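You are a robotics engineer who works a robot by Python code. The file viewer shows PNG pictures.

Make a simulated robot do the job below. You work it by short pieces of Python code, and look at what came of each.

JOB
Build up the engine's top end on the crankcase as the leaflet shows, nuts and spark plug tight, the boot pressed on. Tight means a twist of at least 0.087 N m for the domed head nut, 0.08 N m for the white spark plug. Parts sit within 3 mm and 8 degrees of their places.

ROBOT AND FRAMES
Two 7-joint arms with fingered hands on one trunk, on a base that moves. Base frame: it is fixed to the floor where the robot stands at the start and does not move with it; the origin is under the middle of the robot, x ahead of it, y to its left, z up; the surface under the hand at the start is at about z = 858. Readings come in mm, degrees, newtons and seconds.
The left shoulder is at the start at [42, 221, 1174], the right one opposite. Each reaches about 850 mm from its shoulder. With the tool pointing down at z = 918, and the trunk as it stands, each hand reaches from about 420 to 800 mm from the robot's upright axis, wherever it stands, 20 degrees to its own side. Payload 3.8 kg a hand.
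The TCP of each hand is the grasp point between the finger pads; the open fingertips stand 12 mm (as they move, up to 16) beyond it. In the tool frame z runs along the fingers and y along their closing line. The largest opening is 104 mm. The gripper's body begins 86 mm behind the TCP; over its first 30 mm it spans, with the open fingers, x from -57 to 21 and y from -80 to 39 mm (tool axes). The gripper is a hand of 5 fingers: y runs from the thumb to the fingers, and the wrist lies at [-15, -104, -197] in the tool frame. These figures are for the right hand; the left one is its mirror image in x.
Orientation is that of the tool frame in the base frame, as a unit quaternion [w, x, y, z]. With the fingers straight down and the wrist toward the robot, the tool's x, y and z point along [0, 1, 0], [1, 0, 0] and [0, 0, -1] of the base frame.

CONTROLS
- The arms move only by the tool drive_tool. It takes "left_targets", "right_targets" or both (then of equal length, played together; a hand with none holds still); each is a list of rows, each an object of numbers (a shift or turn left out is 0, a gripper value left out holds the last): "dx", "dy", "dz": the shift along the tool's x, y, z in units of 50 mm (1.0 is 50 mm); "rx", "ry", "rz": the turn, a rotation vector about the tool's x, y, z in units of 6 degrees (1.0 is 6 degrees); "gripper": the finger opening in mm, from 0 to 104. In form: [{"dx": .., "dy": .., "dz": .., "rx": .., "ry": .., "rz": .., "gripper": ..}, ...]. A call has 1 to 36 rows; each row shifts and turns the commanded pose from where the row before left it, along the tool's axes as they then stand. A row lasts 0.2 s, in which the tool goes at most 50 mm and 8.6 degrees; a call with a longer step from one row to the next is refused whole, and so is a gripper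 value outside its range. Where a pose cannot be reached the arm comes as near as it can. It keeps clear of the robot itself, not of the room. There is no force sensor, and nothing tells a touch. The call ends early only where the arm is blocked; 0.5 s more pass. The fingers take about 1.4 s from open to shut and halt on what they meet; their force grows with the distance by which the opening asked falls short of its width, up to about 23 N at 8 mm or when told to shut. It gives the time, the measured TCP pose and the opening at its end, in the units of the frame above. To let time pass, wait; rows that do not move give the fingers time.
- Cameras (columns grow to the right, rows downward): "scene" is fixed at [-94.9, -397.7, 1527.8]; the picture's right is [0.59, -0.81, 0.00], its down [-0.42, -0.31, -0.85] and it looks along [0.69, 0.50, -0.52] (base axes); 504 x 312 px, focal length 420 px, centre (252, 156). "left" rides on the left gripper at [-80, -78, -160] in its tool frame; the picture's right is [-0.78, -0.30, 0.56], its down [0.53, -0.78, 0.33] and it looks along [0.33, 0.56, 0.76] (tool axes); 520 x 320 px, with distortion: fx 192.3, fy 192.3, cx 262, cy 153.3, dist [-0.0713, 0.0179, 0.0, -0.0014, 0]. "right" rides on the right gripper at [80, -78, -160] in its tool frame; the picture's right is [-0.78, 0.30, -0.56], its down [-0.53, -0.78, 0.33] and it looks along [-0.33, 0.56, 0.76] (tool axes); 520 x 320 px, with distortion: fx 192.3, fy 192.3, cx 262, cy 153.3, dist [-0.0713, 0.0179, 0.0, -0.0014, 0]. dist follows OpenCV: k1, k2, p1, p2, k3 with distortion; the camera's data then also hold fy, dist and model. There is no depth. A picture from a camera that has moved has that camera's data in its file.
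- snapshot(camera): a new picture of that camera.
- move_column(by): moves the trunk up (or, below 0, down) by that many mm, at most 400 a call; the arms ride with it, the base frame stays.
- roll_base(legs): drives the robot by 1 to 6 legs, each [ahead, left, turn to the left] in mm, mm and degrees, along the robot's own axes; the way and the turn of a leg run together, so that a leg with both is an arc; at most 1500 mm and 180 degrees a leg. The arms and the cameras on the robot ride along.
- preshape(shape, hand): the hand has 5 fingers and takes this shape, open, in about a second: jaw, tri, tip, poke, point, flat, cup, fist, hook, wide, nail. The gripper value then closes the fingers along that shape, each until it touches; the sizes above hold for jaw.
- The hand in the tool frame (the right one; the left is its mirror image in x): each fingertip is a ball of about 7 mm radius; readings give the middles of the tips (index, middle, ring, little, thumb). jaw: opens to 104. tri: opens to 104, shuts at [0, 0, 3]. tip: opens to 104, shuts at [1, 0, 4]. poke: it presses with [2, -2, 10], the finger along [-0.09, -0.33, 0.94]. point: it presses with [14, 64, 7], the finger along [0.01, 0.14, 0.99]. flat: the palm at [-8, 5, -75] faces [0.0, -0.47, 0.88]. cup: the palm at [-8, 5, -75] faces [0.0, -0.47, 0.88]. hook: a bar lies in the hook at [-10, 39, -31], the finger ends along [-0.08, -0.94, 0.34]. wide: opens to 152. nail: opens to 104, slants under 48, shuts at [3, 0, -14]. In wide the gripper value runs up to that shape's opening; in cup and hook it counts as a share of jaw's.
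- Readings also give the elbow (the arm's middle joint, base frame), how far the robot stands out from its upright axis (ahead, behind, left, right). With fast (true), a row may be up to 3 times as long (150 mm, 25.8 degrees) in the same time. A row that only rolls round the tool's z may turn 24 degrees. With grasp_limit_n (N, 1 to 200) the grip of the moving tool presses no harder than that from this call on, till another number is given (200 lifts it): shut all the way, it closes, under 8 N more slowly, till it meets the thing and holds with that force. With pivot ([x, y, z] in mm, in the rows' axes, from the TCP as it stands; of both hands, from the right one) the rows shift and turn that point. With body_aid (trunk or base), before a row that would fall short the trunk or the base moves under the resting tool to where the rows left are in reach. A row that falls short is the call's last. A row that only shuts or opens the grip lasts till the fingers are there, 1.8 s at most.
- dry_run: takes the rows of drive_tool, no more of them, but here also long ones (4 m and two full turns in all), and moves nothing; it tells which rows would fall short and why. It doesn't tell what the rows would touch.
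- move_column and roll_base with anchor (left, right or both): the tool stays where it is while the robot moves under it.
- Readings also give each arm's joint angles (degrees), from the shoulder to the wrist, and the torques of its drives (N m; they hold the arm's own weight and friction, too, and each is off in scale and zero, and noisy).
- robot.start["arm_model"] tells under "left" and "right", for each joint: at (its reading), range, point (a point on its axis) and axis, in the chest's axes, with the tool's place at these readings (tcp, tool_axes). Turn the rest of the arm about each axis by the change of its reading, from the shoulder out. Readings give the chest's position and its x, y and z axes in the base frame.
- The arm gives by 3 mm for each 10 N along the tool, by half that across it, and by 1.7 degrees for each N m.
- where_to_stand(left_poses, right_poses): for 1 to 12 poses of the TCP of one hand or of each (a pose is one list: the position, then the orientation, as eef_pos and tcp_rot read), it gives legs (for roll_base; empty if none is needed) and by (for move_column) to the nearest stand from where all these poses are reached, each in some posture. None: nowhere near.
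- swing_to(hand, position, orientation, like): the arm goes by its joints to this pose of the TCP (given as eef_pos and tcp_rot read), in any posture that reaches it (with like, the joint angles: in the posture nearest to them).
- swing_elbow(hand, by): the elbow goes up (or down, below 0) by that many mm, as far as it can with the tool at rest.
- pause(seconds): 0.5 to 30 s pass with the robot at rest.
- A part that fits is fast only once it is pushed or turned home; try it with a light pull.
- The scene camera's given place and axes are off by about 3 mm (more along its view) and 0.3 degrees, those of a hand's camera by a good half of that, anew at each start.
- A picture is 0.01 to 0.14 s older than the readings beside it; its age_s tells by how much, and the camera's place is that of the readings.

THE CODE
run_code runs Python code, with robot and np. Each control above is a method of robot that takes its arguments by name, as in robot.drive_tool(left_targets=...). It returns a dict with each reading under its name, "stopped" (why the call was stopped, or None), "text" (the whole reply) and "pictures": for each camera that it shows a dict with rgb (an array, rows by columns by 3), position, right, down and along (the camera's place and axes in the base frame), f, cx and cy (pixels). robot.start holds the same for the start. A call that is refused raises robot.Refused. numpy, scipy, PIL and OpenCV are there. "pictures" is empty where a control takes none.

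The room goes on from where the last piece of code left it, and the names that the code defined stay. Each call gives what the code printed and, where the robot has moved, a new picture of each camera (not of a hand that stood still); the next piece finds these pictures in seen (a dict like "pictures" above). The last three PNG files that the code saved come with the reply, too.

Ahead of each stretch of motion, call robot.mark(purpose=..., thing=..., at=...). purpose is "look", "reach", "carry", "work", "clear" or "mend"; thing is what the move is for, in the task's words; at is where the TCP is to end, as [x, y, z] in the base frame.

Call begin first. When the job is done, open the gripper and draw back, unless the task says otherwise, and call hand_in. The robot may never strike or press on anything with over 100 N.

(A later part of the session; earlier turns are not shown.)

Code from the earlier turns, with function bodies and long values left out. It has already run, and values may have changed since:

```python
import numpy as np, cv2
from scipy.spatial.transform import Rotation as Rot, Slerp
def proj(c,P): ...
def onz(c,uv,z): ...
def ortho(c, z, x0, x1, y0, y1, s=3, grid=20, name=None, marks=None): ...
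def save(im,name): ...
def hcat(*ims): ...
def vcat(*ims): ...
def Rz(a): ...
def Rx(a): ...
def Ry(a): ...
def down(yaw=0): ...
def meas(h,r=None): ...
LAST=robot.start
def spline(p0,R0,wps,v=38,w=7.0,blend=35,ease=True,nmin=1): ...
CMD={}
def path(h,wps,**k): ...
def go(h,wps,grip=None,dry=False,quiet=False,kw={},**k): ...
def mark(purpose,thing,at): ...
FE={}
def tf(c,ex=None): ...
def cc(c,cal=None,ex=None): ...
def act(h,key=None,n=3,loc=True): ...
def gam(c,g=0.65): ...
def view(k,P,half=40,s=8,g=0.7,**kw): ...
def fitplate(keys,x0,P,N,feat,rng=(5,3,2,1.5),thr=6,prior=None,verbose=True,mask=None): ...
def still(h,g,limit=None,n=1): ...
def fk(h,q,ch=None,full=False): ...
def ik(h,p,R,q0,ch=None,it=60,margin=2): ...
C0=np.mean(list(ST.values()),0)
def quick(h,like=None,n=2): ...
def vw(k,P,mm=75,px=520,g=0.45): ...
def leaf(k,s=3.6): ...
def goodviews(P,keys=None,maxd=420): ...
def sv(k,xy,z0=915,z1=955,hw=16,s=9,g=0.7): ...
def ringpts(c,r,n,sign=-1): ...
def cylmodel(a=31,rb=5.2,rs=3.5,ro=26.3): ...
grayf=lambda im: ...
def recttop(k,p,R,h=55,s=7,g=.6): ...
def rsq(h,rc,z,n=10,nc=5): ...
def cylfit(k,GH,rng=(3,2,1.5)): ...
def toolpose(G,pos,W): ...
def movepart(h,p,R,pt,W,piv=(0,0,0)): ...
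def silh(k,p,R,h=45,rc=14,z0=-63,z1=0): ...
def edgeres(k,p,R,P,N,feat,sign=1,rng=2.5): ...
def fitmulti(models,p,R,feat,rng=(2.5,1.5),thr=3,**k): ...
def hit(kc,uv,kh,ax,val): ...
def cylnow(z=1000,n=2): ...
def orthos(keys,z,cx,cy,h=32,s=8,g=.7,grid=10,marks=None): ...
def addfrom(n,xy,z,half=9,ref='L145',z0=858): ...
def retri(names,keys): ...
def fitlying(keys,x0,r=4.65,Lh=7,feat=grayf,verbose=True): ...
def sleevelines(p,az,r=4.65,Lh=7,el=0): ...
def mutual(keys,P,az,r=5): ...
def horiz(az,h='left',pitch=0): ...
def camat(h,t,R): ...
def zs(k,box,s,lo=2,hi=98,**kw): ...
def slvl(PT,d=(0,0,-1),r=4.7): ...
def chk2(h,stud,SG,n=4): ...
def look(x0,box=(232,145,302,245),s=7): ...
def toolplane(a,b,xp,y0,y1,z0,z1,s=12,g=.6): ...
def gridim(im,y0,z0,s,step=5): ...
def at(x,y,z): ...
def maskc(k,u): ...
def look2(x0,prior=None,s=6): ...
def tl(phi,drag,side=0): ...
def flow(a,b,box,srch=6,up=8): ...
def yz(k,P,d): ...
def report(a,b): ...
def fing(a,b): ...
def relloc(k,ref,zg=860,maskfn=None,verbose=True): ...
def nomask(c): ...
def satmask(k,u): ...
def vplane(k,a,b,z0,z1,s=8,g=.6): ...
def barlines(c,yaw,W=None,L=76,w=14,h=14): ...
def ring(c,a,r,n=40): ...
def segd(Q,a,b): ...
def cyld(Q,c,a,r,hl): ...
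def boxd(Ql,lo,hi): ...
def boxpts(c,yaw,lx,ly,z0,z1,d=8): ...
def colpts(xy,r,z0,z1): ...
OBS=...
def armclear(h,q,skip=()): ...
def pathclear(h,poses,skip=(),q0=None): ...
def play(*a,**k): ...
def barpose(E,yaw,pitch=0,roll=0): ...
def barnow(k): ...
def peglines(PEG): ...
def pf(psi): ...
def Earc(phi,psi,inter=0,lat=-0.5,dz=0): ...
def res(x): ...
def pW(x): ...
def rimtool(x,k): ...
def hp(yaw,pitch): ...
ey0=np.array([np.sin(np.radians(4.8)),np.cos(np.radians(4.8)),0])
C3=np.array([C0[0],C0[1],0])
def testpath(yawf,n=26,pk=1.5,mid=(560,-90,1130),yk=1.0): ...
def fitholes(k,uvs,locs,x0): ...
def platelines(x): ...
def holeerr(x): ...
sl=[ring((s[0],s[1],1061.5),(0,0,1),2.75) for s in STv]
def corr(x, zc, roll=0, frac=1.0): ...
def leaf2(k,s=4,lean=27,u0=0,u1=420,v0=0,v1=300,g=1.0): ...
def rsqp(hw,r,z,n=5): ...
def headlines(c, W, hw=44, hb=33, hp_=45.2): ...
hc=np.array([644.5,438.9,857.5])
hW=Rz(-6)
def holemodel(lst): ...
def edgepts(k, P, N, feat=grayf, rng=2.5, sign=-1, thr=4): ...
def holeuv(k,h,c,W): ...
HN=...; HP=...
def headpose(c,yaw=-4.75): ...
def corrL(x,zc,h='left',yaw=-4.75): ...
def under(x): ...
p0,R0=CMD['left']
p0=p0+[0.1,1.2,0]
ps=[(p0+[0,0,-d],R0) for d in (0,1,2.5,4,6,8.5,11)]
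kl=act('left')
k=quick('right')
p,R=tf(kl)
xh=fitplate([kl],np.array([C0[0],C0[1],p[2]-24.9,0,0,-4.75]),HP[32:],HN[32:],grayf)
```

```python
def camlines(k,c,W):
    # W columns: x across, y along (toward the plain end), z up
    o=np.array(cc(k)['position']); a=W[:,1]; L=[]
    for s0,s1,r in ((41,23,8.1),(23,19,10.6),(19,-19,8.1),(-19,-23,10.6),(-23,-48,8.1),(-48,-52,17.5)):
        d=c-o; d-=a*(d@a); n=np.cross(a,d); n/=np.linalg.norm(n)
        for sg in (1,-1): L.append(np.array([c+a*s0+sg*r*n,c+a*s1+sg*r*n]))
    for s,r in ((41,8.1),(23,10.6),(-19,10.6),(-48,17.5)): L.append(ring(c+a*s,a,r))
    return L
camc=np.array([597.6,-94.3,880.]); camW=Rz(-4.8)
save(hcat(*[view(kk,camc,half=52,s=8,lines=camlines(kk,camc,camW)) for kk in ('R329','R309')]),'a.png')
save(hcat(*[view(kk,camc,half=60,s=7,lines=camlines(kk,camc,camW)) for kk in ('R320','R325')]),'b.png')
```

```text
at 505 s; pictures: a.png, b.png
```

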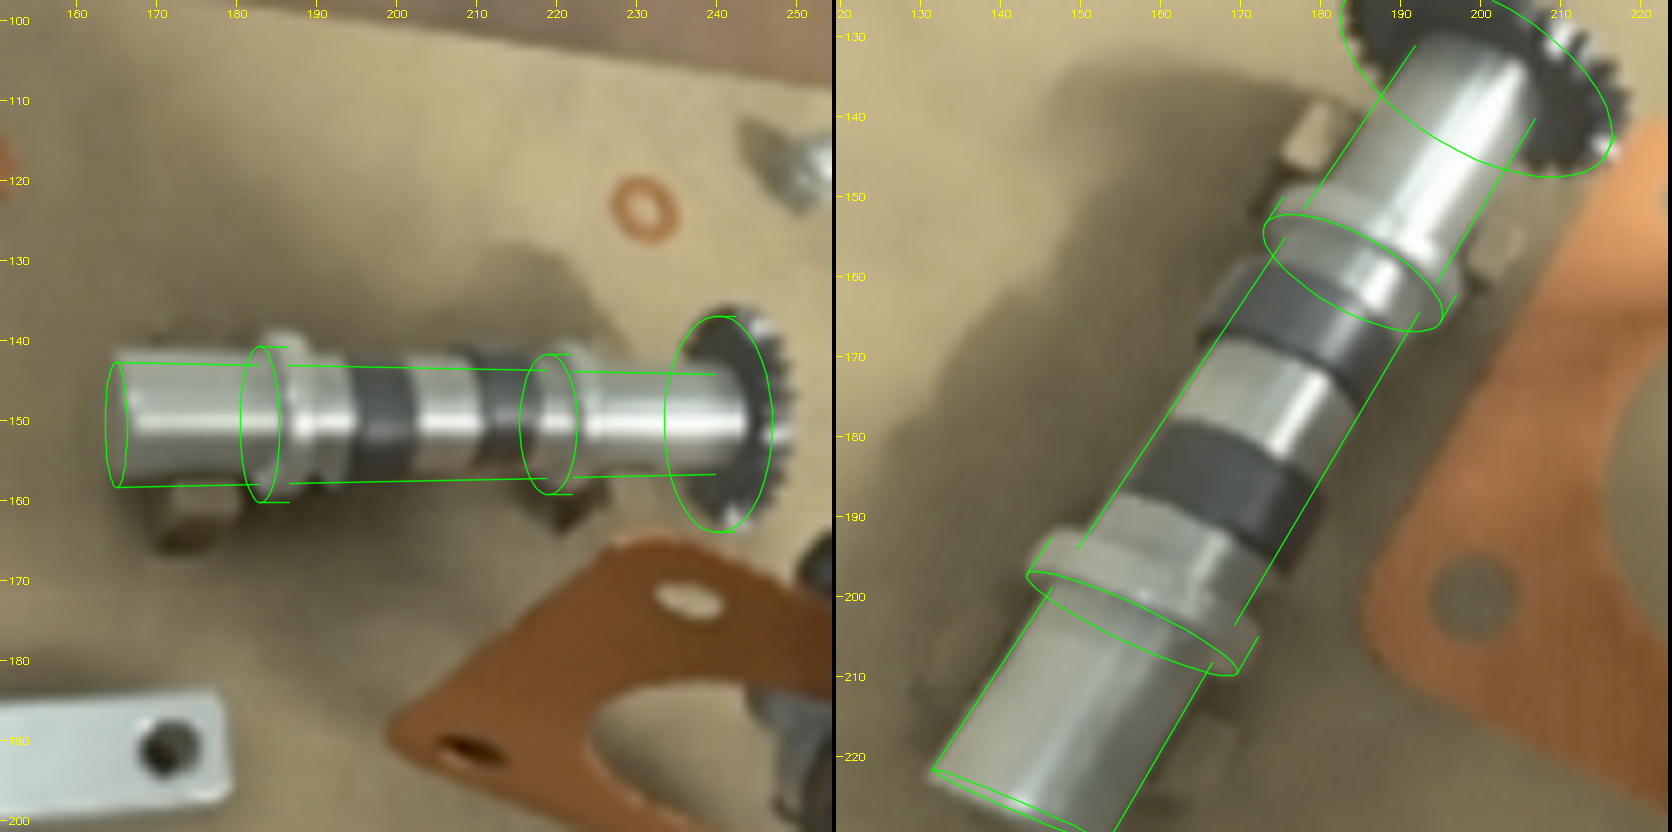

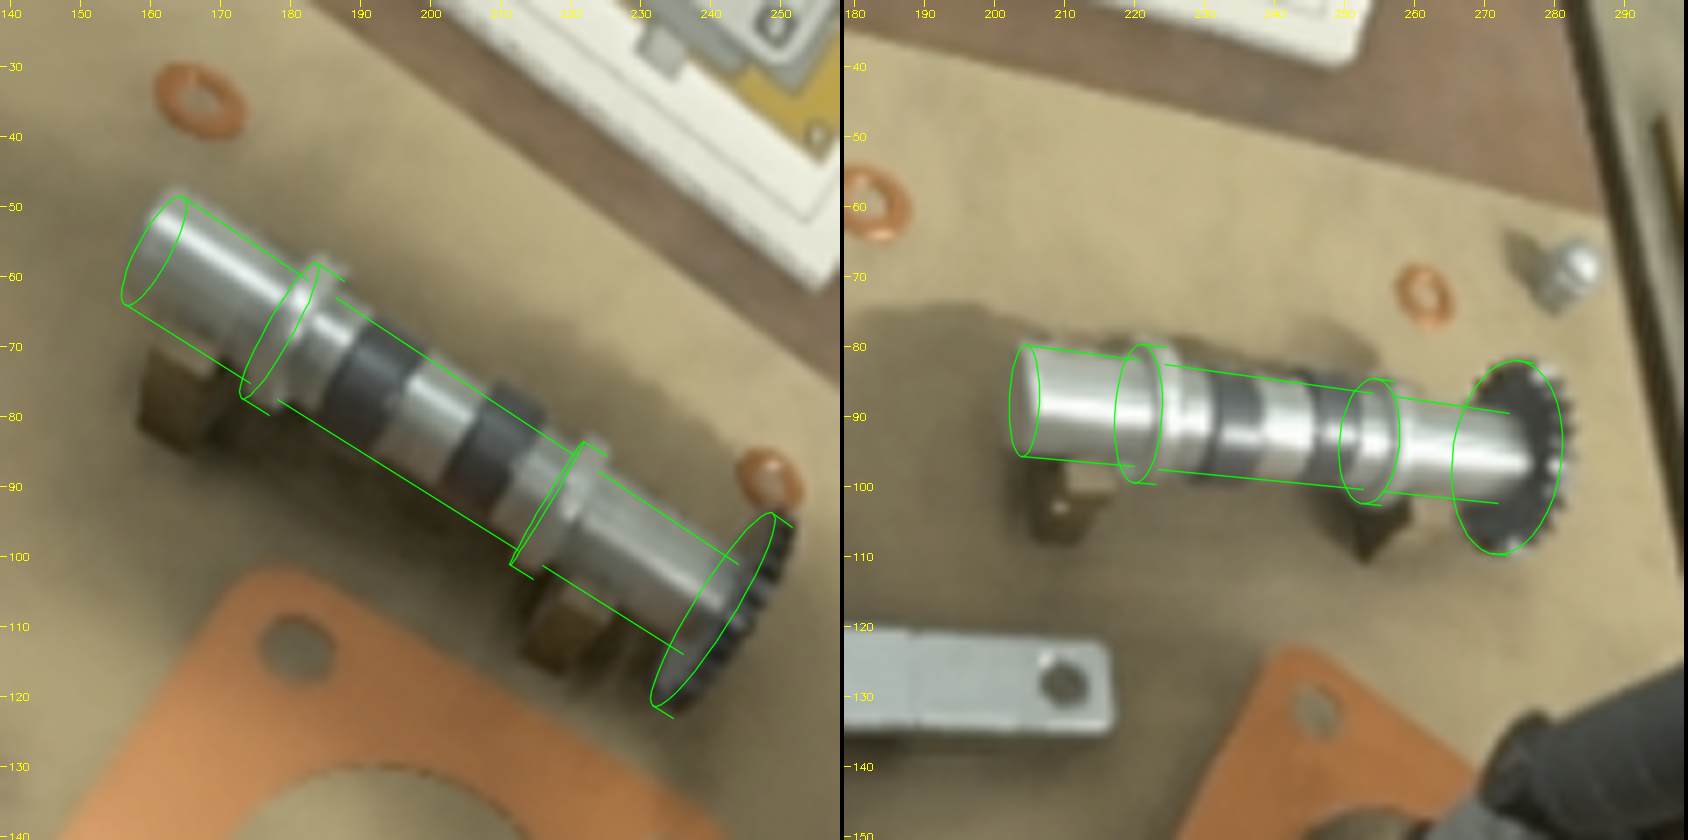

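```python
print(goodviews(np.array([659,326,865.]))[-25:])
save(hcat(*[ortho(gam(kk,0.7),865.5,575,715,270,380,s=6,grid=10) for kk in ('L340','L218','R240')]),'a.png')
for b,t in (((277,76),(313,41)),((302,82),(327,67))):
    P=onz(cc('R323'),b,857); zs_=np.arange(860,1100,2); uv=proj(cc('R323'),np.c_[np.full(len(zs_),P[0]),np.full(len(zs_),P[1]),zs_]); print(P,zs_[np.argmin(np.linalg.norm(uv-t,axis=1))])
print(onz(cc('R323'),(347,60),857),onz(cc('R323'),(367,100),857),onz(cc('R323'),(400,100),857))
```

```text
[('L212', 312), ('L213', 310), ('L214', 216), ('L215', 213), ('L216', 213), ('L217', 230), ('L218', 229), ('L219', 374), ('L222', 374), ('L224', 365), ('L226', 362), ('L228', 359), ('L232', 274), ('L233', 272), ('L234', 278), ('L235', 287), ('L236', 277), ('L237', 289), ('L238', 320), ('R239', 330), ('R240', 319), ('R241', 329), ('L342', 306), ('L343', 279), ('L344', 291)]
[ 670.55 -286.12  857.  ] 948
[ 667.87 -350.64  857.  ] 916
[ 775.35 -571.55  857.  ] [ 652.14 -604.45  857.  ] [ 679.03 -865.41  857.  ]
at 505 s; pictures: a.png
```

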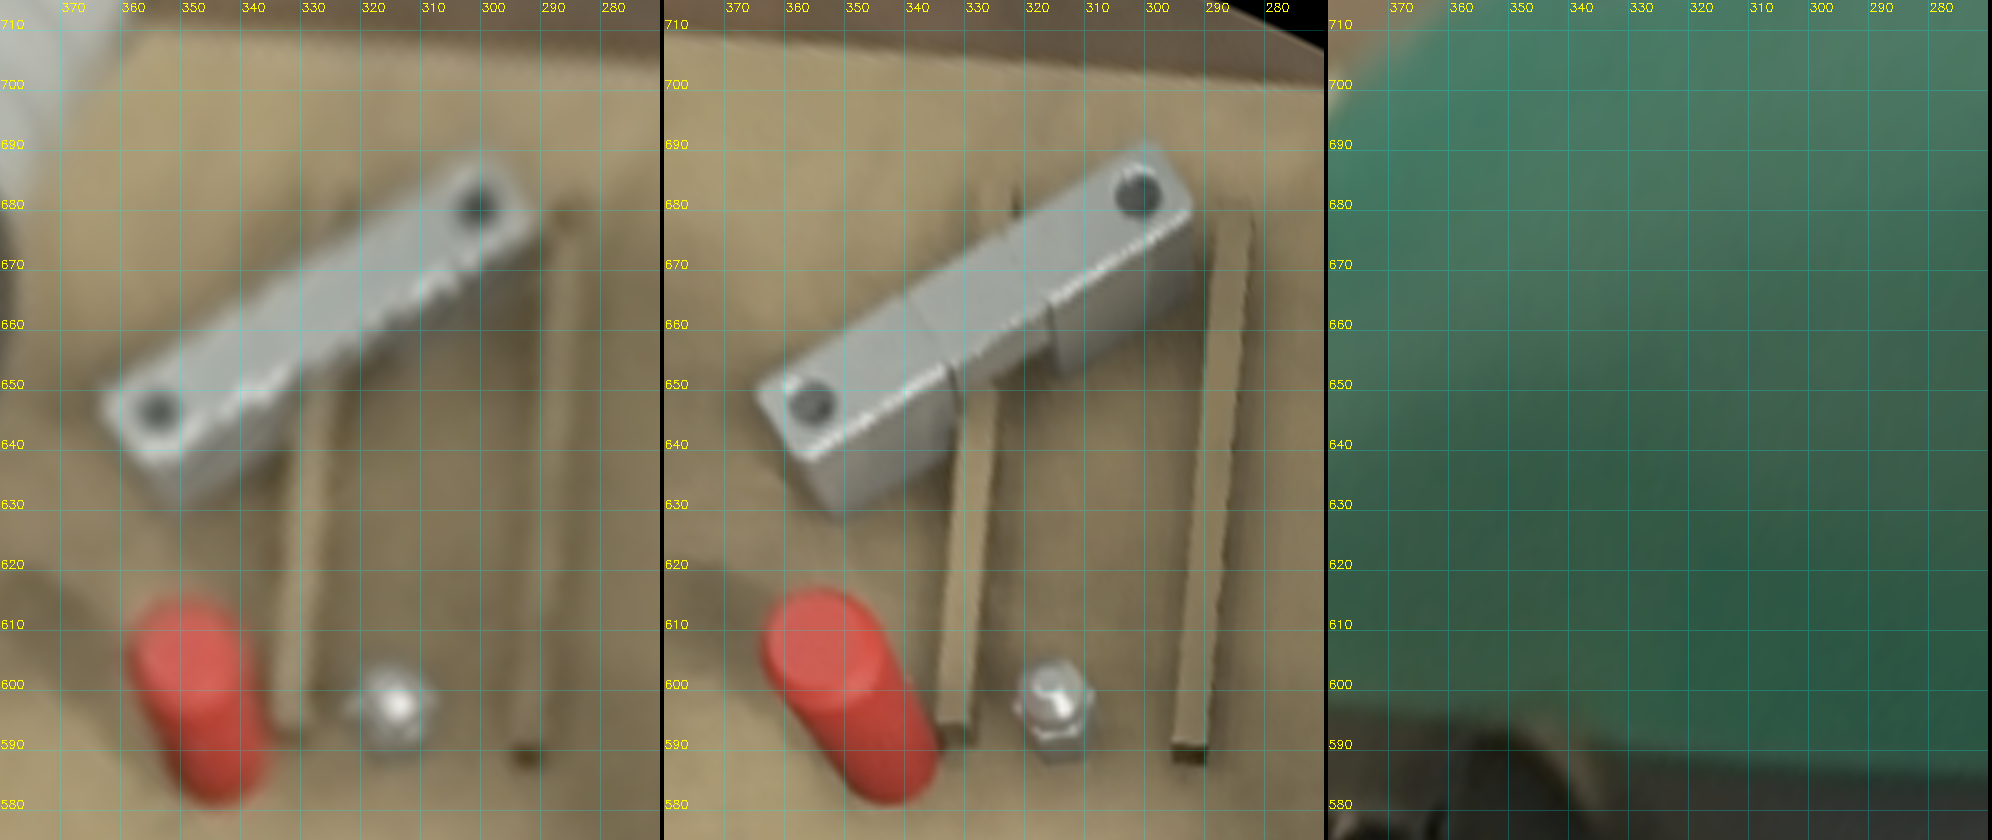

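```python
OBS['head']=np.vstack([boxpts(C0,-4.8,90,90,990,1025)]+[boxpts(C3+sy*31*ey0,-4.8,76,14,1025,1037,d=6) for sy in (1,-1)])
OBS['nb']=np.vstack([colpts((670,-286),12,857,950),colpts((668,-350),10,857,920),boxpts((710,-680),0,150,220,857,1050,d=20)])
FE.pop('cap1a',None); FE.pop('cap1b',None)
p0,R0=CMD['left']; pm,Rm=meas('left')
d2=np.array([-0.545,0.838,0]); n2=np.array([0.838,0.545,0]); BAR2=np.array([659,326.2,864.5])
g2=BAR2+26.5*d2+1.0*n2; Rb2=down(33)
pa=p0+[0,0,7]
pl=[(p0+[0,0,4],R0),(pa,R0),(pa,R0),(pa+[0,0,3],R0)]
pl+=spline(pl[-1][0],R0,[(pa+[0,0,62],None),((560,270,1110),down(-60)@Ry(8)),((625,350,1000),down(5)),((g2[0],g2[1],925),Rb2)],v=30,w=7.5)
pc=camc+[0.4,-0.4,0.5]; Rc=down(-94.8)@Rx(-1); pcg=pc-5.5*ey0+[0,0,4+3.5]
pr0,Rr0=CMD['right']; N=28; vv=np.minimum(1,np.minimum((np.arange(N)+1)/2,(N-np.arange(N))/3)); ss=np.cumsum(vv)/vv.sum(); pr=[]
for s in ss:
    p=(1-s)**3*pr0+3*s*(1-s)**2*np.array([530,-40,1130])+3*s*s*(1-s)*np.array([590,-130,1060])+s**3*(pcg+[0,0,32])
    pr.append((p,hp(85.2-180*s,1+83*max(0,1-s/0.68))))
print(len(pl),pathclear('left',pl),len(pr),pathclear('right',pr))
print(max(np.degrees(Rot.from_matrix(a[1].T@b[1]).magnitude()) for a,b in zip([CMD['right']]+pr,pr)))
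r=play({'left':pl,'right':pr},{'left':[0]+[104]*(len(pl)-1),'right':[20]*12+list(np.linspace(30,104,8))+[104]*8},dry=True)
```

```text
25 ((36.5, 'body', 'studs', 0, 0.0), array([ 65.,  34., -74.,  82.,  31., -82.,  83.])) 28 ((62.5, 'wrist', 'plug', 0, 0.0), array([  64.,   27.,  -67.,   68., -147.,  113.,  -55.]))
8.205347929398098
every row is in reach
left fingertips at the last pose, as now bent (base frame): [[689.0, 368.0, 921.0], [681.0, 381.0, 922.0], [668.0, 393.0, 926.0], [661.0, 407.0, 940.0], [608.0, 321.0, 922.0]]
right fingertips at the last pose, as now bent (base frame): [[605.0, -118.0, 916.0], [588.0, -116.0, 916.0], [574.0, -90.0, 975.0], [562.0, -88.0, 981.0], [599.0, -82.0, 916.0]]
at 505 s; pictures: scene
```

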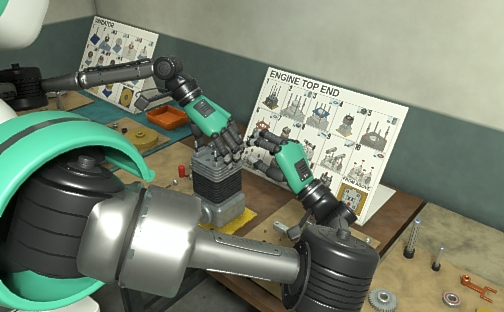

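```python
def fingerpts(h,shp,g):
    a=g/2+7; sx=1 if h=='right' else -1; P=[]
    def chain(x,ys,zs_,rs):
        for i in range(len(ys)-1):
            for t in np.linspace(0,1,5): P.append((sx*(x[i]+(x[i+1]-x[i])*t),ys[i]+(ys[i+1]-ys[i])*t,zs_[i]+(zs_[i+1]-zs_[i])*t,rs[i]+(rs[i+1]-rs[i])*t))
    mid=max(a+3,0.55*a+30)
    fs={'jaw':[(6,4),(-11,4),(-28,0),(-43,-17)],'tri':[(8.5,4),(-9,4)],'tip':[(1,4)],'nail':[(2,4 if g>60 else -14)]}[shp]
    for x,z in fs: chain([x,x,x-1,x-3],[a,(a+mid)/2+3,mid,28],[z,z-18,z-42,-85],[7,8,9,11])
    if shp!='jaw':
        for x in (-27,-42)+((-10,) if shp!='tri' else ()): chain([x,x,x,x],[-7,5,25,28],[-58,-36,-36,-85],[7,9,10,11])
    chain([0,0,0,-3],[-a-1,-(0.75*a+16),-(0.5*a+28),-35],[3 if not(shp=='nail' and g<=60) else -14,-17,-42,-90],[8,9,13,16])
    return np.array(P)
def fingclear(h,poses,shp,grips,skip=()):
    out=[]
    for i,(p,R) in enumerate(poses):
        g=grips[min(i,len(grips)-1)] if not np.isscalar(grips) else grips
        F=fingerpts(h,shp,g); Q=p+F[:,:3]@R.T
        best=min((float((np.linalg.norm(Q[:,None]-O[None],axis=2)-F[:,3:4]).min()),nm) for nm,O in OBS.items() if nm not in skip and np.linalg.norm(O-p,axis=1).min()<160 or nm=='studs')
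        out.append((round(best[0]),best[1]))
    return out
print(fingclear('left',pl,'jaw',104)); print([np.round(p).tolist() for p,R in pl[3:13]])
print(fingclear('right',pr,'tri',[20]*12+list(np.linspace(30,104,8))+[104]*8))
```

```text
[(5, 'head'), (5, 'head'), (5, 'head'), (5, 'head'), (7, 'head'), (17, 'studs'), (19, 'studs'), (22, 'studs'), (33, 'studs'), (29, 'studs'), (35, 'studs'), (47, 'studs'), (62, 'studs'), (76, 'head'), (87, 'head'), (101, 'head'), (118, 'head'), (131, 'boot'), (116, 'boot'), (101, 'boot'), (84, 'boot'), (67, 'boot'), (48, 'boot'), (35, 'boot'), (31, 'boot')]
[[529.0, 159.0, 1024.0], [529.0, 159.0, 1039.0], [530.0, 160.0, 1066.0], [533.0, 171.0, 1084.0], [539.0, 193.0, 1091.0], [545.0, 216.0, 1097.0], [551.0, 239.0, 1102.0], [557.0, 256.0, 1104.0], [564.0, 271.0, 1100.0], [572.0, 284.0, 1090.0]]
[(69, 'head'), (81, 'head'), (93, 'head'), (102, 'studs'), (109, 'studs'), (115, 'studs'), (123, 'studs'), (130, 'studs'), (138, 'studs'), (146, 'studs'), (154, 'studs'), (163, 'studs'), (172, 'studs'), (181, 'studs'), (181, 'studs'), (179, 'studs'), (139, 'cam'), (125, 'cam'), (112, 'cam'), (101, 'cam'), (90, 'cam'), (78, 'cam'), (65, 'cam'), (51, 'cam'), (38, 'cam'), (24, 'cam'), (14, 'cam'), (9, 'cam')]
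at 505 s; pictures: none, as the robot has not moved
```

```python
mark('reach','camshaft',pcg)
play({'left':pl,'right':pr},{'left':[0]+[104]*(len(pl)-1),'right':[20]*12+list(np.linspace(30,104,8))+[104]*8})
k=quick('right'); print(k,LAST['right_fingertips'])
save(view(k,pc-5*ey0,half=85,s=6,lines=camlines(k,pc,camW)),'a.png')
```

```text
left pos [647.  346.  925.9] err [ 1.6  -2.95  0.9 ] rot err [-0.12 -0.46 -0.39] grip 96.0 jaw q [ 65.  34. -73.  83.  30. -82.  82.]
right pos [ 599.2 -100.8  920.1] err [ 1.66 -0.62  0.1 ] rot err [-0.02  0.19 -0.02] grip 97.6 tri q [  69.   28.  -76.   68. -139.  110.  -51.]
t 512.4 stopped None
R355 [[8.7, 57.2, 3.1], [-8.7, 58.6, 4.0], [-24.5, -7.5, -56.2], [-35.7, -8.0, -61.9], [-0.6, -60.2, 0.9]]
at 513 s; pictures: scene, right, left, a.png
```

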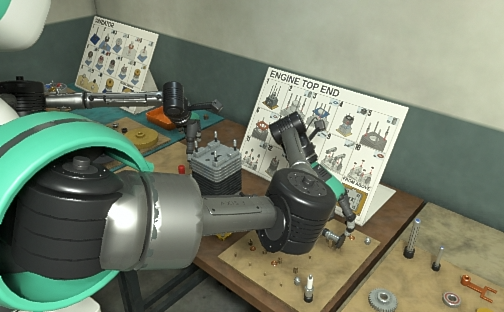

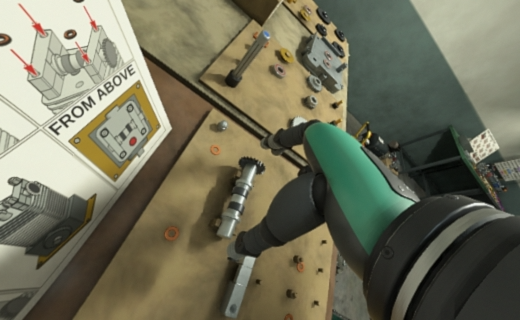

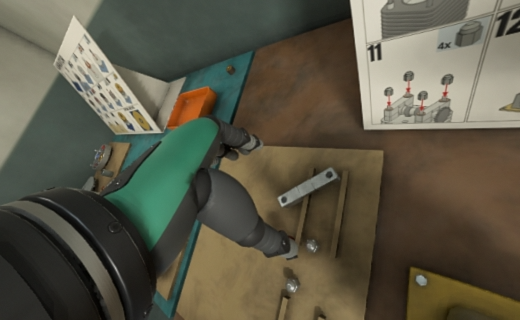

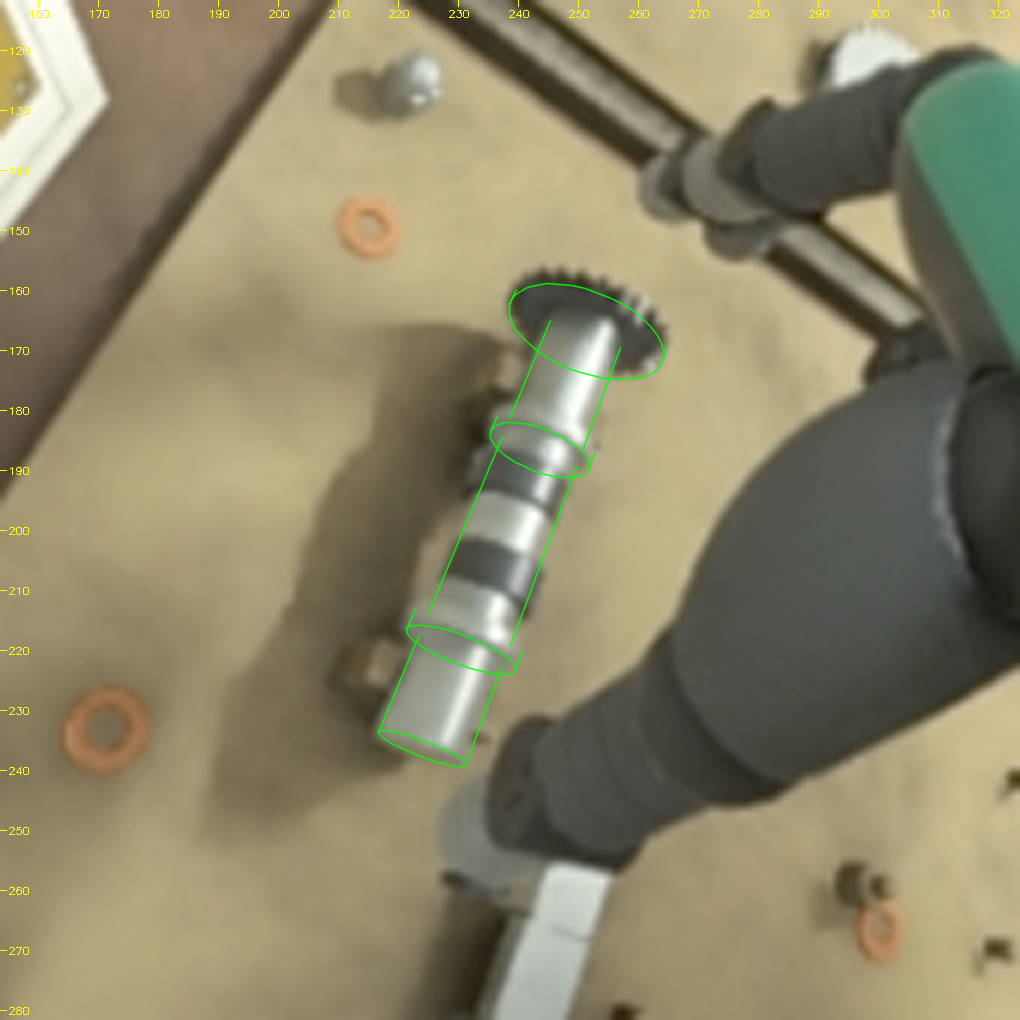

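```python
go('right',[(pcg+[-1.4,0.2,-0.8],Rc)],v=12)
k=quick('right'); print(k,LAST['right_fingertips'])
save(view(k,pc-5*ey0,half=85,s=6,lines=camlines(k,pc,camW)),'a.png')
p,R=tf(k); print(R.T@(pc-p))
```

```text
right pos [596.3 -99.6 886.7] err [ 0.16  0.38 -0.5 ] rot err [-0.02  0.19 -0.02] grip 97.6 tri q [  71.   27.  -84.   64. -133.  104.  -48.]
t 516.6 stopped None
R356 [[8.3, 57.6, 2.9], [-8.7, 58.6, 4.0], [-24.5, -7.5, -56.2], [-35.7, -8.0, -61.9], [-0.6, -60.2, 0.9]]
[ 1.26 -5.14  6.11]
at 518 s; pictures: scene, right, a.png
```

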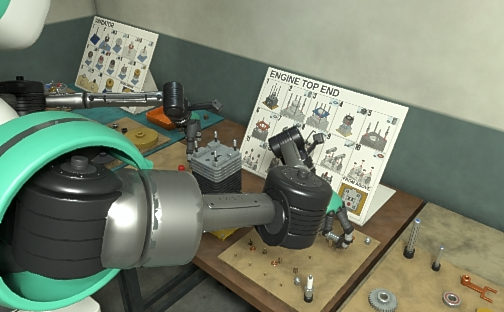

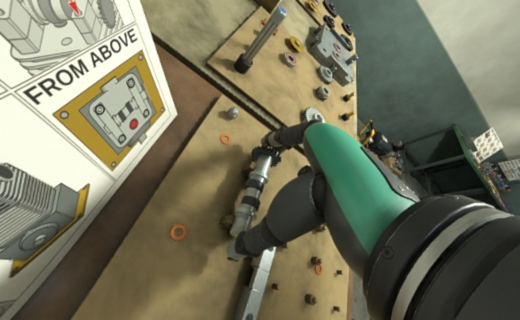

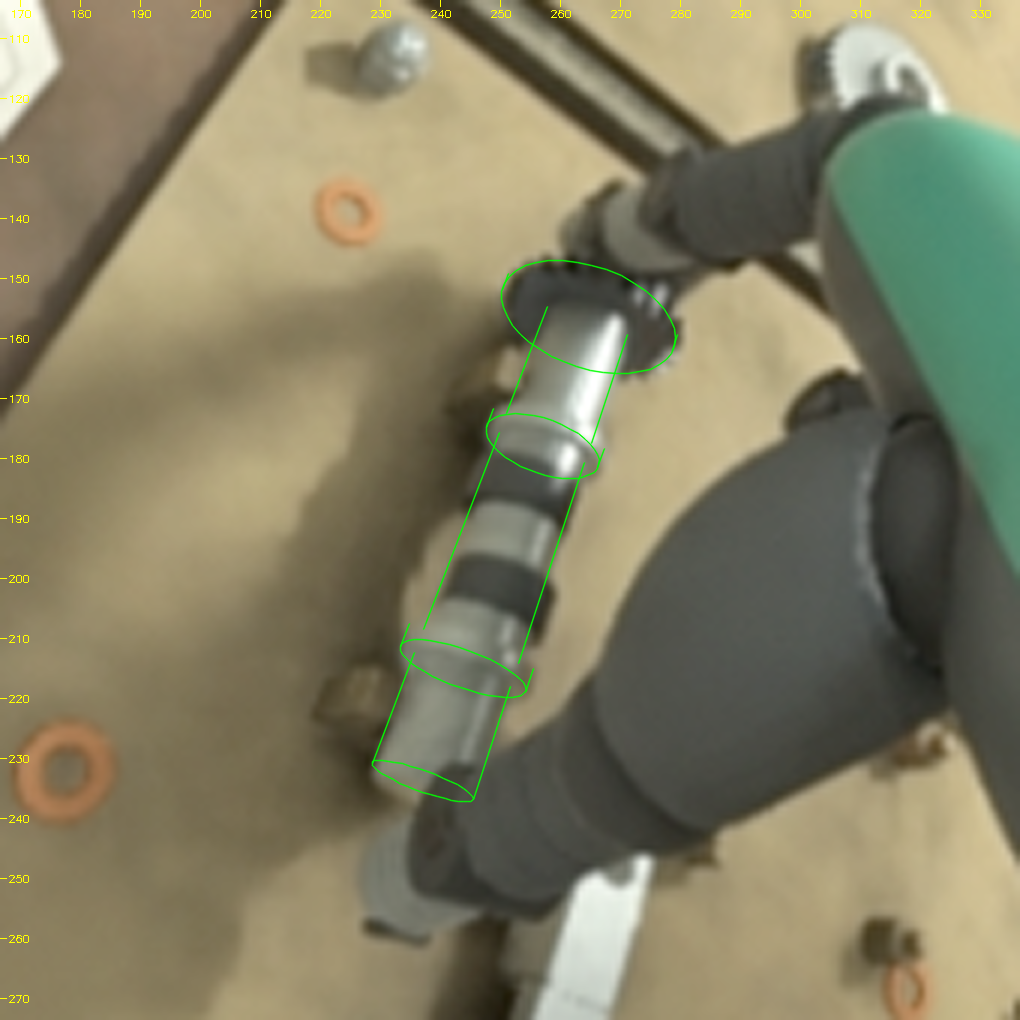

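```python
still('right',0,8)
print(LAST['right_fingertips'])
p0,R0=CMD['right']
mark('carry','camshaft',[C0[0],C0[1]-5,1043])
go('right',[(p0+[0,0,16],R0)],v=7)
k=quick('right'); print(k,LAST['right_fingertips'])
p,R=tf(k); Crel=(np.array([0.7,-5.1,6.1]),Rc.T@camW)
c=p+R@Crel[0]; W=R@Crel[1]
save(view(k,c-5*ey0,half=70,s=7,lines=camlines(k,c,W)),'a.png')
```

```text
right pos [ 596.4 -100.   886.2] err [ 0.26 -0.02 -1.  ] rot err [-0.02  0.19 -0.02] grip 90.1 tri q [  71.   27.  -84.   64. -133.  104.  -48.]
t 520.6 stopped None
   tips [8.0, 53.2, 4.1] [-8.8, 52.3, 3.9] [-0.6, -56.1, 2.0]
[[8.0, 53.2, 4.1], [-8.8, 52.3, 3.9], [-24.5, -7.5, -56.2], [-35.7, -8.0, -61.9], [-0.6, -56.1, 2.0]]
right pos [ 597.1 -100.3  901.9] err [ 0.96 -0.32 -1.3 ] rot err [-0.02  0.19 -0.02] grip 90.1 tri q [  72.   28.  -84.   66. -133.  106.  -48.]
t 522.1 stopped None
R357 [[9.2, 52.2, 3.7], [-8.4, 52.1, 4.2], [-24.8, -4.6, -66.0], [-36.9, -6.6, -70.3], [0.1, -53.3, 3.5]]
at 523 s; pictures: scene, right, a.png
```

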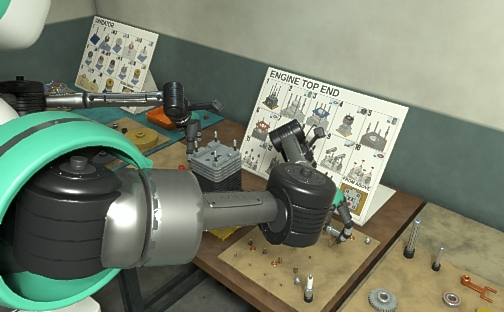

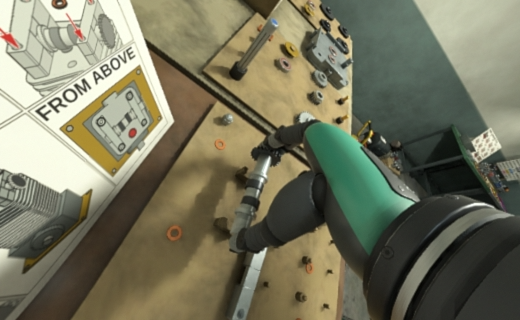

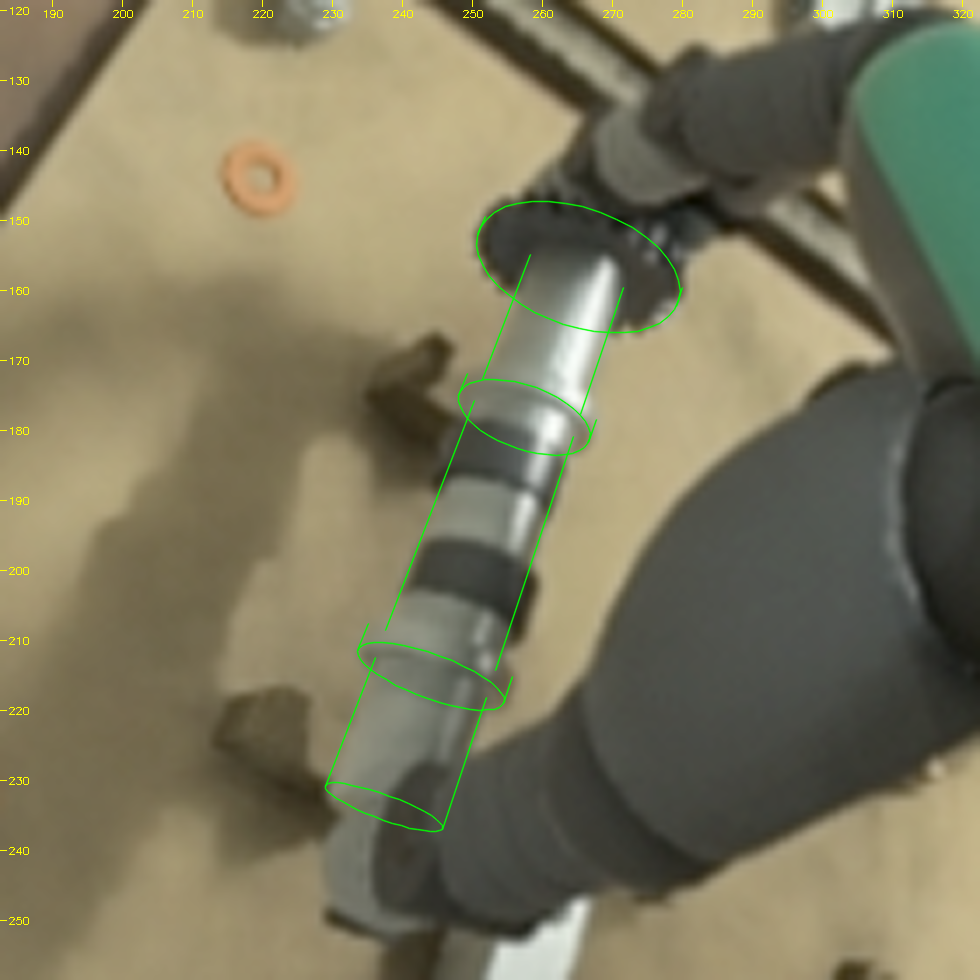

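```python
OBS.pop('cam',None)
def campose(c,yaw=-4.75):
    R=Rz(yaw)@Crel[1].T; return np.array(c,float)-R@Crel[0],R
HX=np.array([530.0,156.7,0])
wps=[campose((585,-75,975)),campose((545,40,1085)),campose((531,140,1088)),campose((HX[0],HX[1],1056))]
ps=path('right',wps,v=34); print(len(ps),pathclear('right',ps)); print(fingclear('right',ps,'tri',92))
r=play({'right':ps+[campose((HX[0],HX[1],1036))]},dry=True)
def armarm(qL,qR):
    def pts_(h,q):
        P,T,pts,ax=fk(h,np.array(q,float),full=True); pts=np.array(pts); ax=np.array(ax); sx=1 if h=='right' else -1; S=[]
        for a,b,r in ((pts[3],pts[4],48),(pts[4],pts[5],25),(pts[5]-15*ax[5],pts[5]+15*ax[5],33),(pts[5],pts[6]+25*ax[6],35),(P+T@np.array([-15*sx,-40,-110]),P+T@np.array([-15*sx,10,-95]),42),(P+T@np.array([84*sx,-84,-168]),pts[6],20),(P+T@np.array([0,0,-5]),P+T@np.array([-12*sx,0,-60]),30)):
            S+=[np.append(a+(b-a)*t,r) for t in np.linspace(0,1,7)]
        return np.array(S)
    A_=pts_('left',qL); B_=pts_('right',qR)
    return round(float((np.linalg.norm(A_[:,None,:3]-B_[None,:,:3],axis=2)-A_[:,None,3]-B_[None,:,3]).min()))
q,e=ik('right',*campose((HX[0],HX[1],1036)),pathclear('right',ps)[1]); print(q,e,armarm(LAST['left_joint angles'],q))
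```

```text
13 ((82.4, 'wrist', 'studs', 0, 0.0), array([ 108.,   -4., -113.,   64.,  -80.,  111.,  -24.]))
[(115, 'leaflet'), (132, 'leaflet'), (131, 'studs'), (111, 'studs'), (79, 'head'), (60, 'head'), (46, 'studs'), (28, 'studs'), (21, 'studs'), (36, 'studs'), (28, 'studs'), (23, 'studs'), (16, 'head')]
every row is in reach
right fingertips at the last pose, as now bent (base frame): [[535.0, 100.0, 1038.0], [518.0, 101.0, 1038.0], [506.0, 160.0, 1107.0], [494.0, 163.0, 1111.0], [535.0, 205.0, 1037.0]]
[ 106.18   -4.65 -113.98   63.98  -80.75  109.61  -23.55] 1.0307460438719676e-05 34
at 525 s; pictures: scene
```

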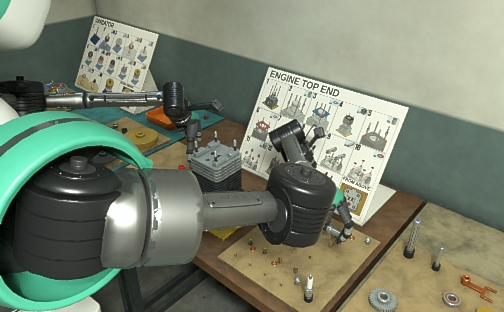

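```python
play({'right':ps})
k=act('right'); print(k,LAST['right_fingertips'])
p,R=tf(k); c=p+R@Crel[0]; W=R@Crel[1]; print(c)
hx=np.array([HX[0],HX[1],991.6])
save(view(k,c-5*ey0,half=75,s=7,lines=camlines(k,c,W)+headlines(hx,Rz(-4.8),hb=33.5)[2:]+sl),'a.png')
save(view(k,c-5*ey0,half=75,s=7),'b.png')
```

```text
right pos [ 531.8  150.4 1062.7] err [ 2.91 -1.38  0.51] rot err [-0.02  0.3  -0.07] grip 89.8 tri q [ 105.   -3. -107.   64.  -85.  115.  -24.]
t 530.3 stopped None
R358 n 41 ex [ 0.2   0.84 -0.37 -0.09  0.1  -0.02] sd [0.2  0.17 0.21] med 0.14
   R358 tool [ 532.    151.24 1062.33] - cmd [ 3.11 -0.55  0.14] rot [-0.13  0.13 -0.18]
R358 [[8.0, 51.4, 3.5], [-8.4, 52.1, 4.2], [-24.9, -4.0, -66.7], [-36.9, -6.6, -70.3], [0.1, -53.3, 3.5]]
[ 533.11  156.14 1056.13]
at 532 s; pictures: scene, right, a.png, b.png
```

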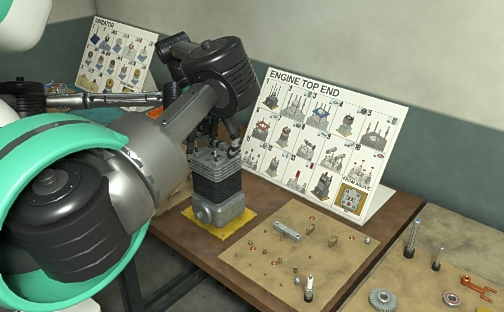

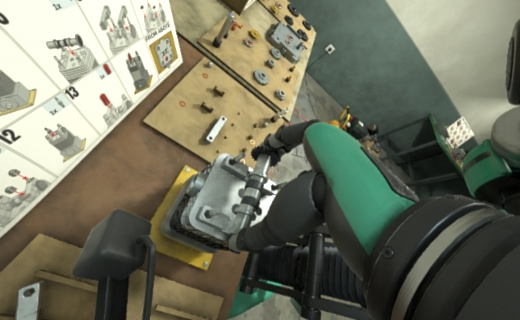

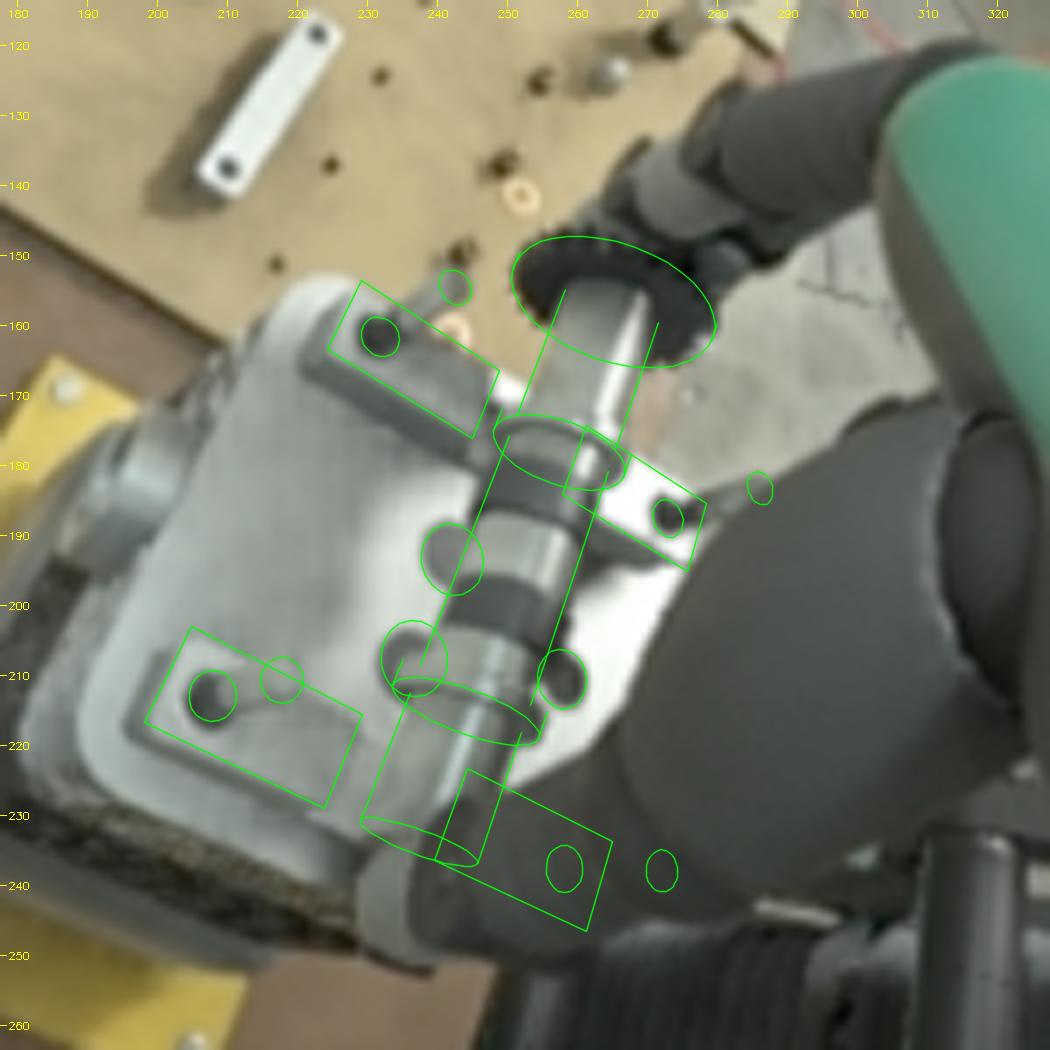

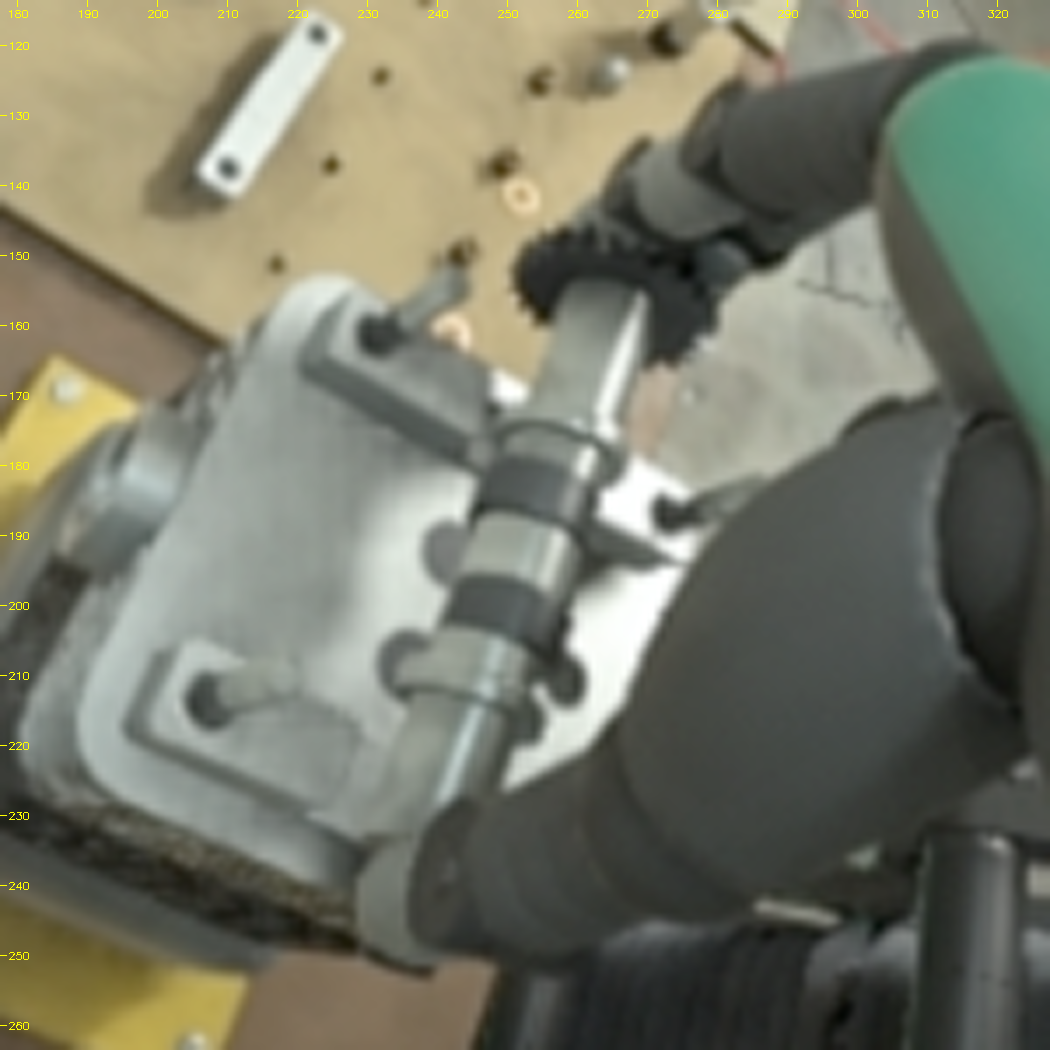

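```python
Crel=(Crel[0]+np.array([0,0.9,0]),Crel[1])
p0,R0=CMD['right']
go('right',[(p0+[-2.8,1.1,-7.5],R0)],v=4)
k=act('right'); p,R=tf(k); c=p+R@Crel[0]; W=R@Crel[1]; print(c)
hx=np.array([530.2,156.4,991.6])
save(view(k,c-5*ey0,half=55,s=10,lines=camlines(k,c,W)+headlines(hx,Rz(-4.8),hb=33.5)[2:]),'a.png')
```

```text
right pos [ 527.8  152.8 1055.1] err [ 1.71 -0.08  0.41] rot err [-0.02  0.19 -0.07] grip 87.5 tri q [ 104.   -3. -108.   64.  -86.  114.  -23.]
t 534.5 stopped None
R359 n 38 ex [ 1.37  0.43 -0.55 -0.11  0.07 -0.06] sd [0.21 0.16 0.19] med 0.19
   R359 tool [ 529.17  153.23 1054.55] - cmd [ 3.08  0.35 -0.14] rot [-0.11  0.16 -0.16]
[ 530.2   157.24 1048.36]
at 536 s; pictures: scene, right, a.png
```

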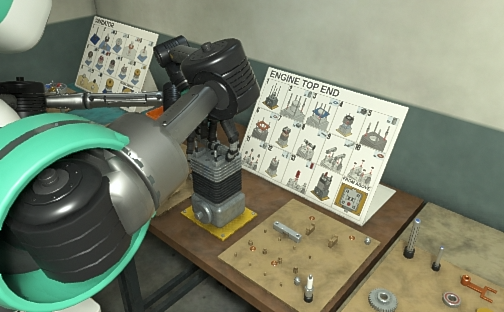

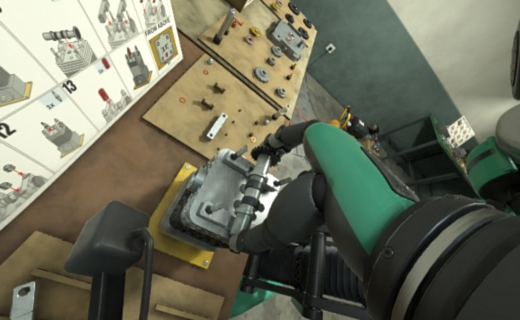

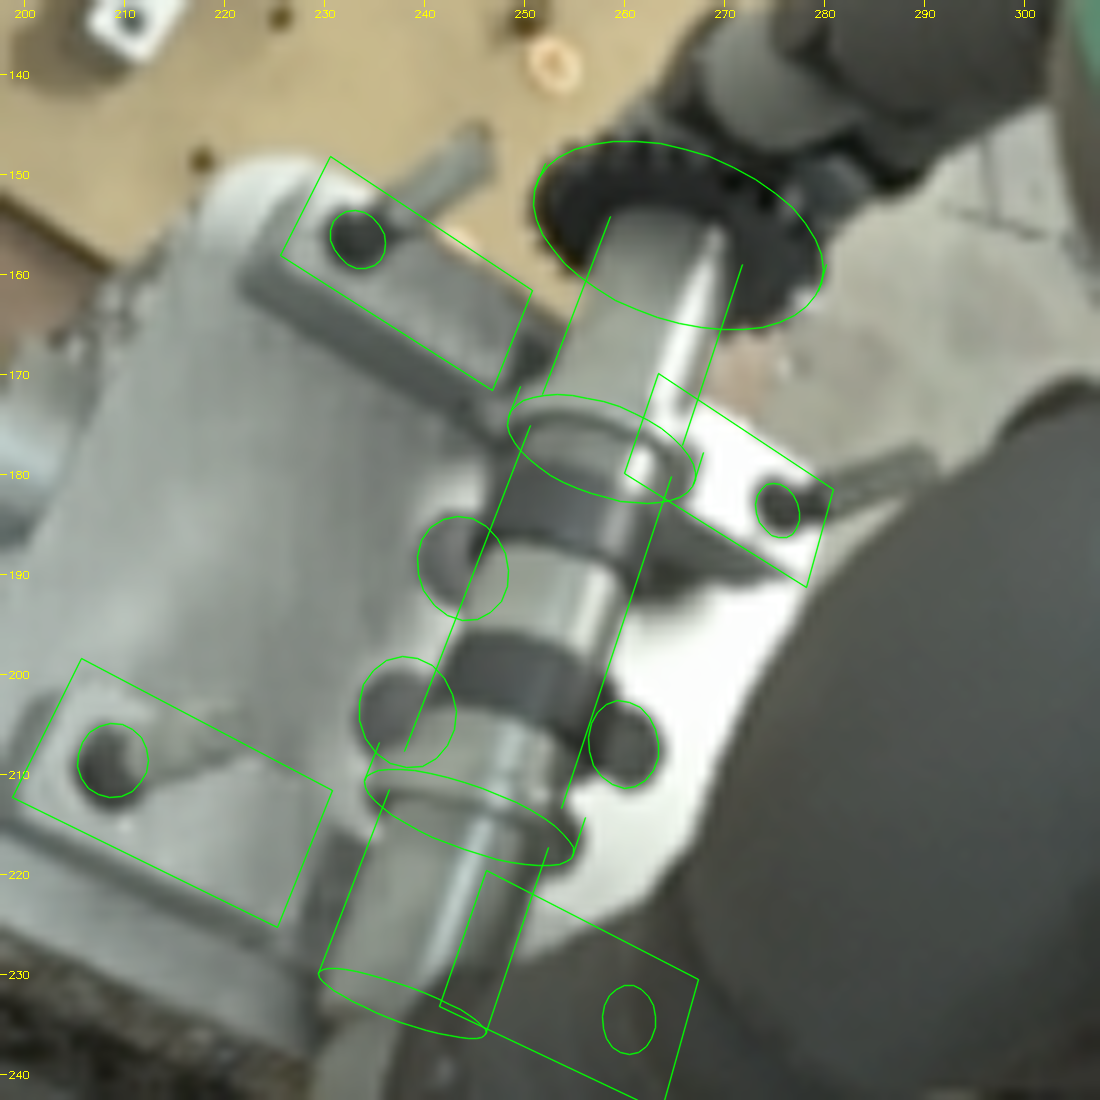

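```python
p0,R0=CMD['right']; p0=p0+[0,-0.8,0]
play({'right':[(p0+[0,0,-d],R0) for d in (0.5,2.5,5,8,10.5,12.3)]})
k=act('right'); p,R=tf(k); c=p+R@Crel[0]; W=R@Crel[1]; print(c,LAST['right_fingertips'])
cs=np.array([530.2,156.6,1036.6])
save(view(k,cs-5*ey0,half=55,s=10,lines=camlines(k,cs,Rz(-4.8))),'a.png')
```

```text
right pos [ 528.7  153.6 1043. ] err [2.61 1.52 0.61] rot err [-0.14  0.08  0.05] grip 87.1 tri q [ 101.   -3. -106.   64.  -89.  115.  -23.]
t 539.4 stopped None
R360 n 36 ex [ 0.14 -1.46  0.84 -0.12  0.04 -0.1 ] sd [0.23 0.15 0.17] med 0.18
   R360 tool [ 528.84  152.14 1043.84] - cmd [2.75 0.06 1.45] rot [-0.2   0.04 -0.11]
[ 529.88  156.14 1037.65] [[9.4, 51.2, 3.6], [-8.1, 52.0, 2.9], [-24.9, -4.0, -66.7], [-36.9, -6.6, -70.3], [0.2, -53.0, 2.2]]
at 541 s; pictures: scene, right, a.png
```

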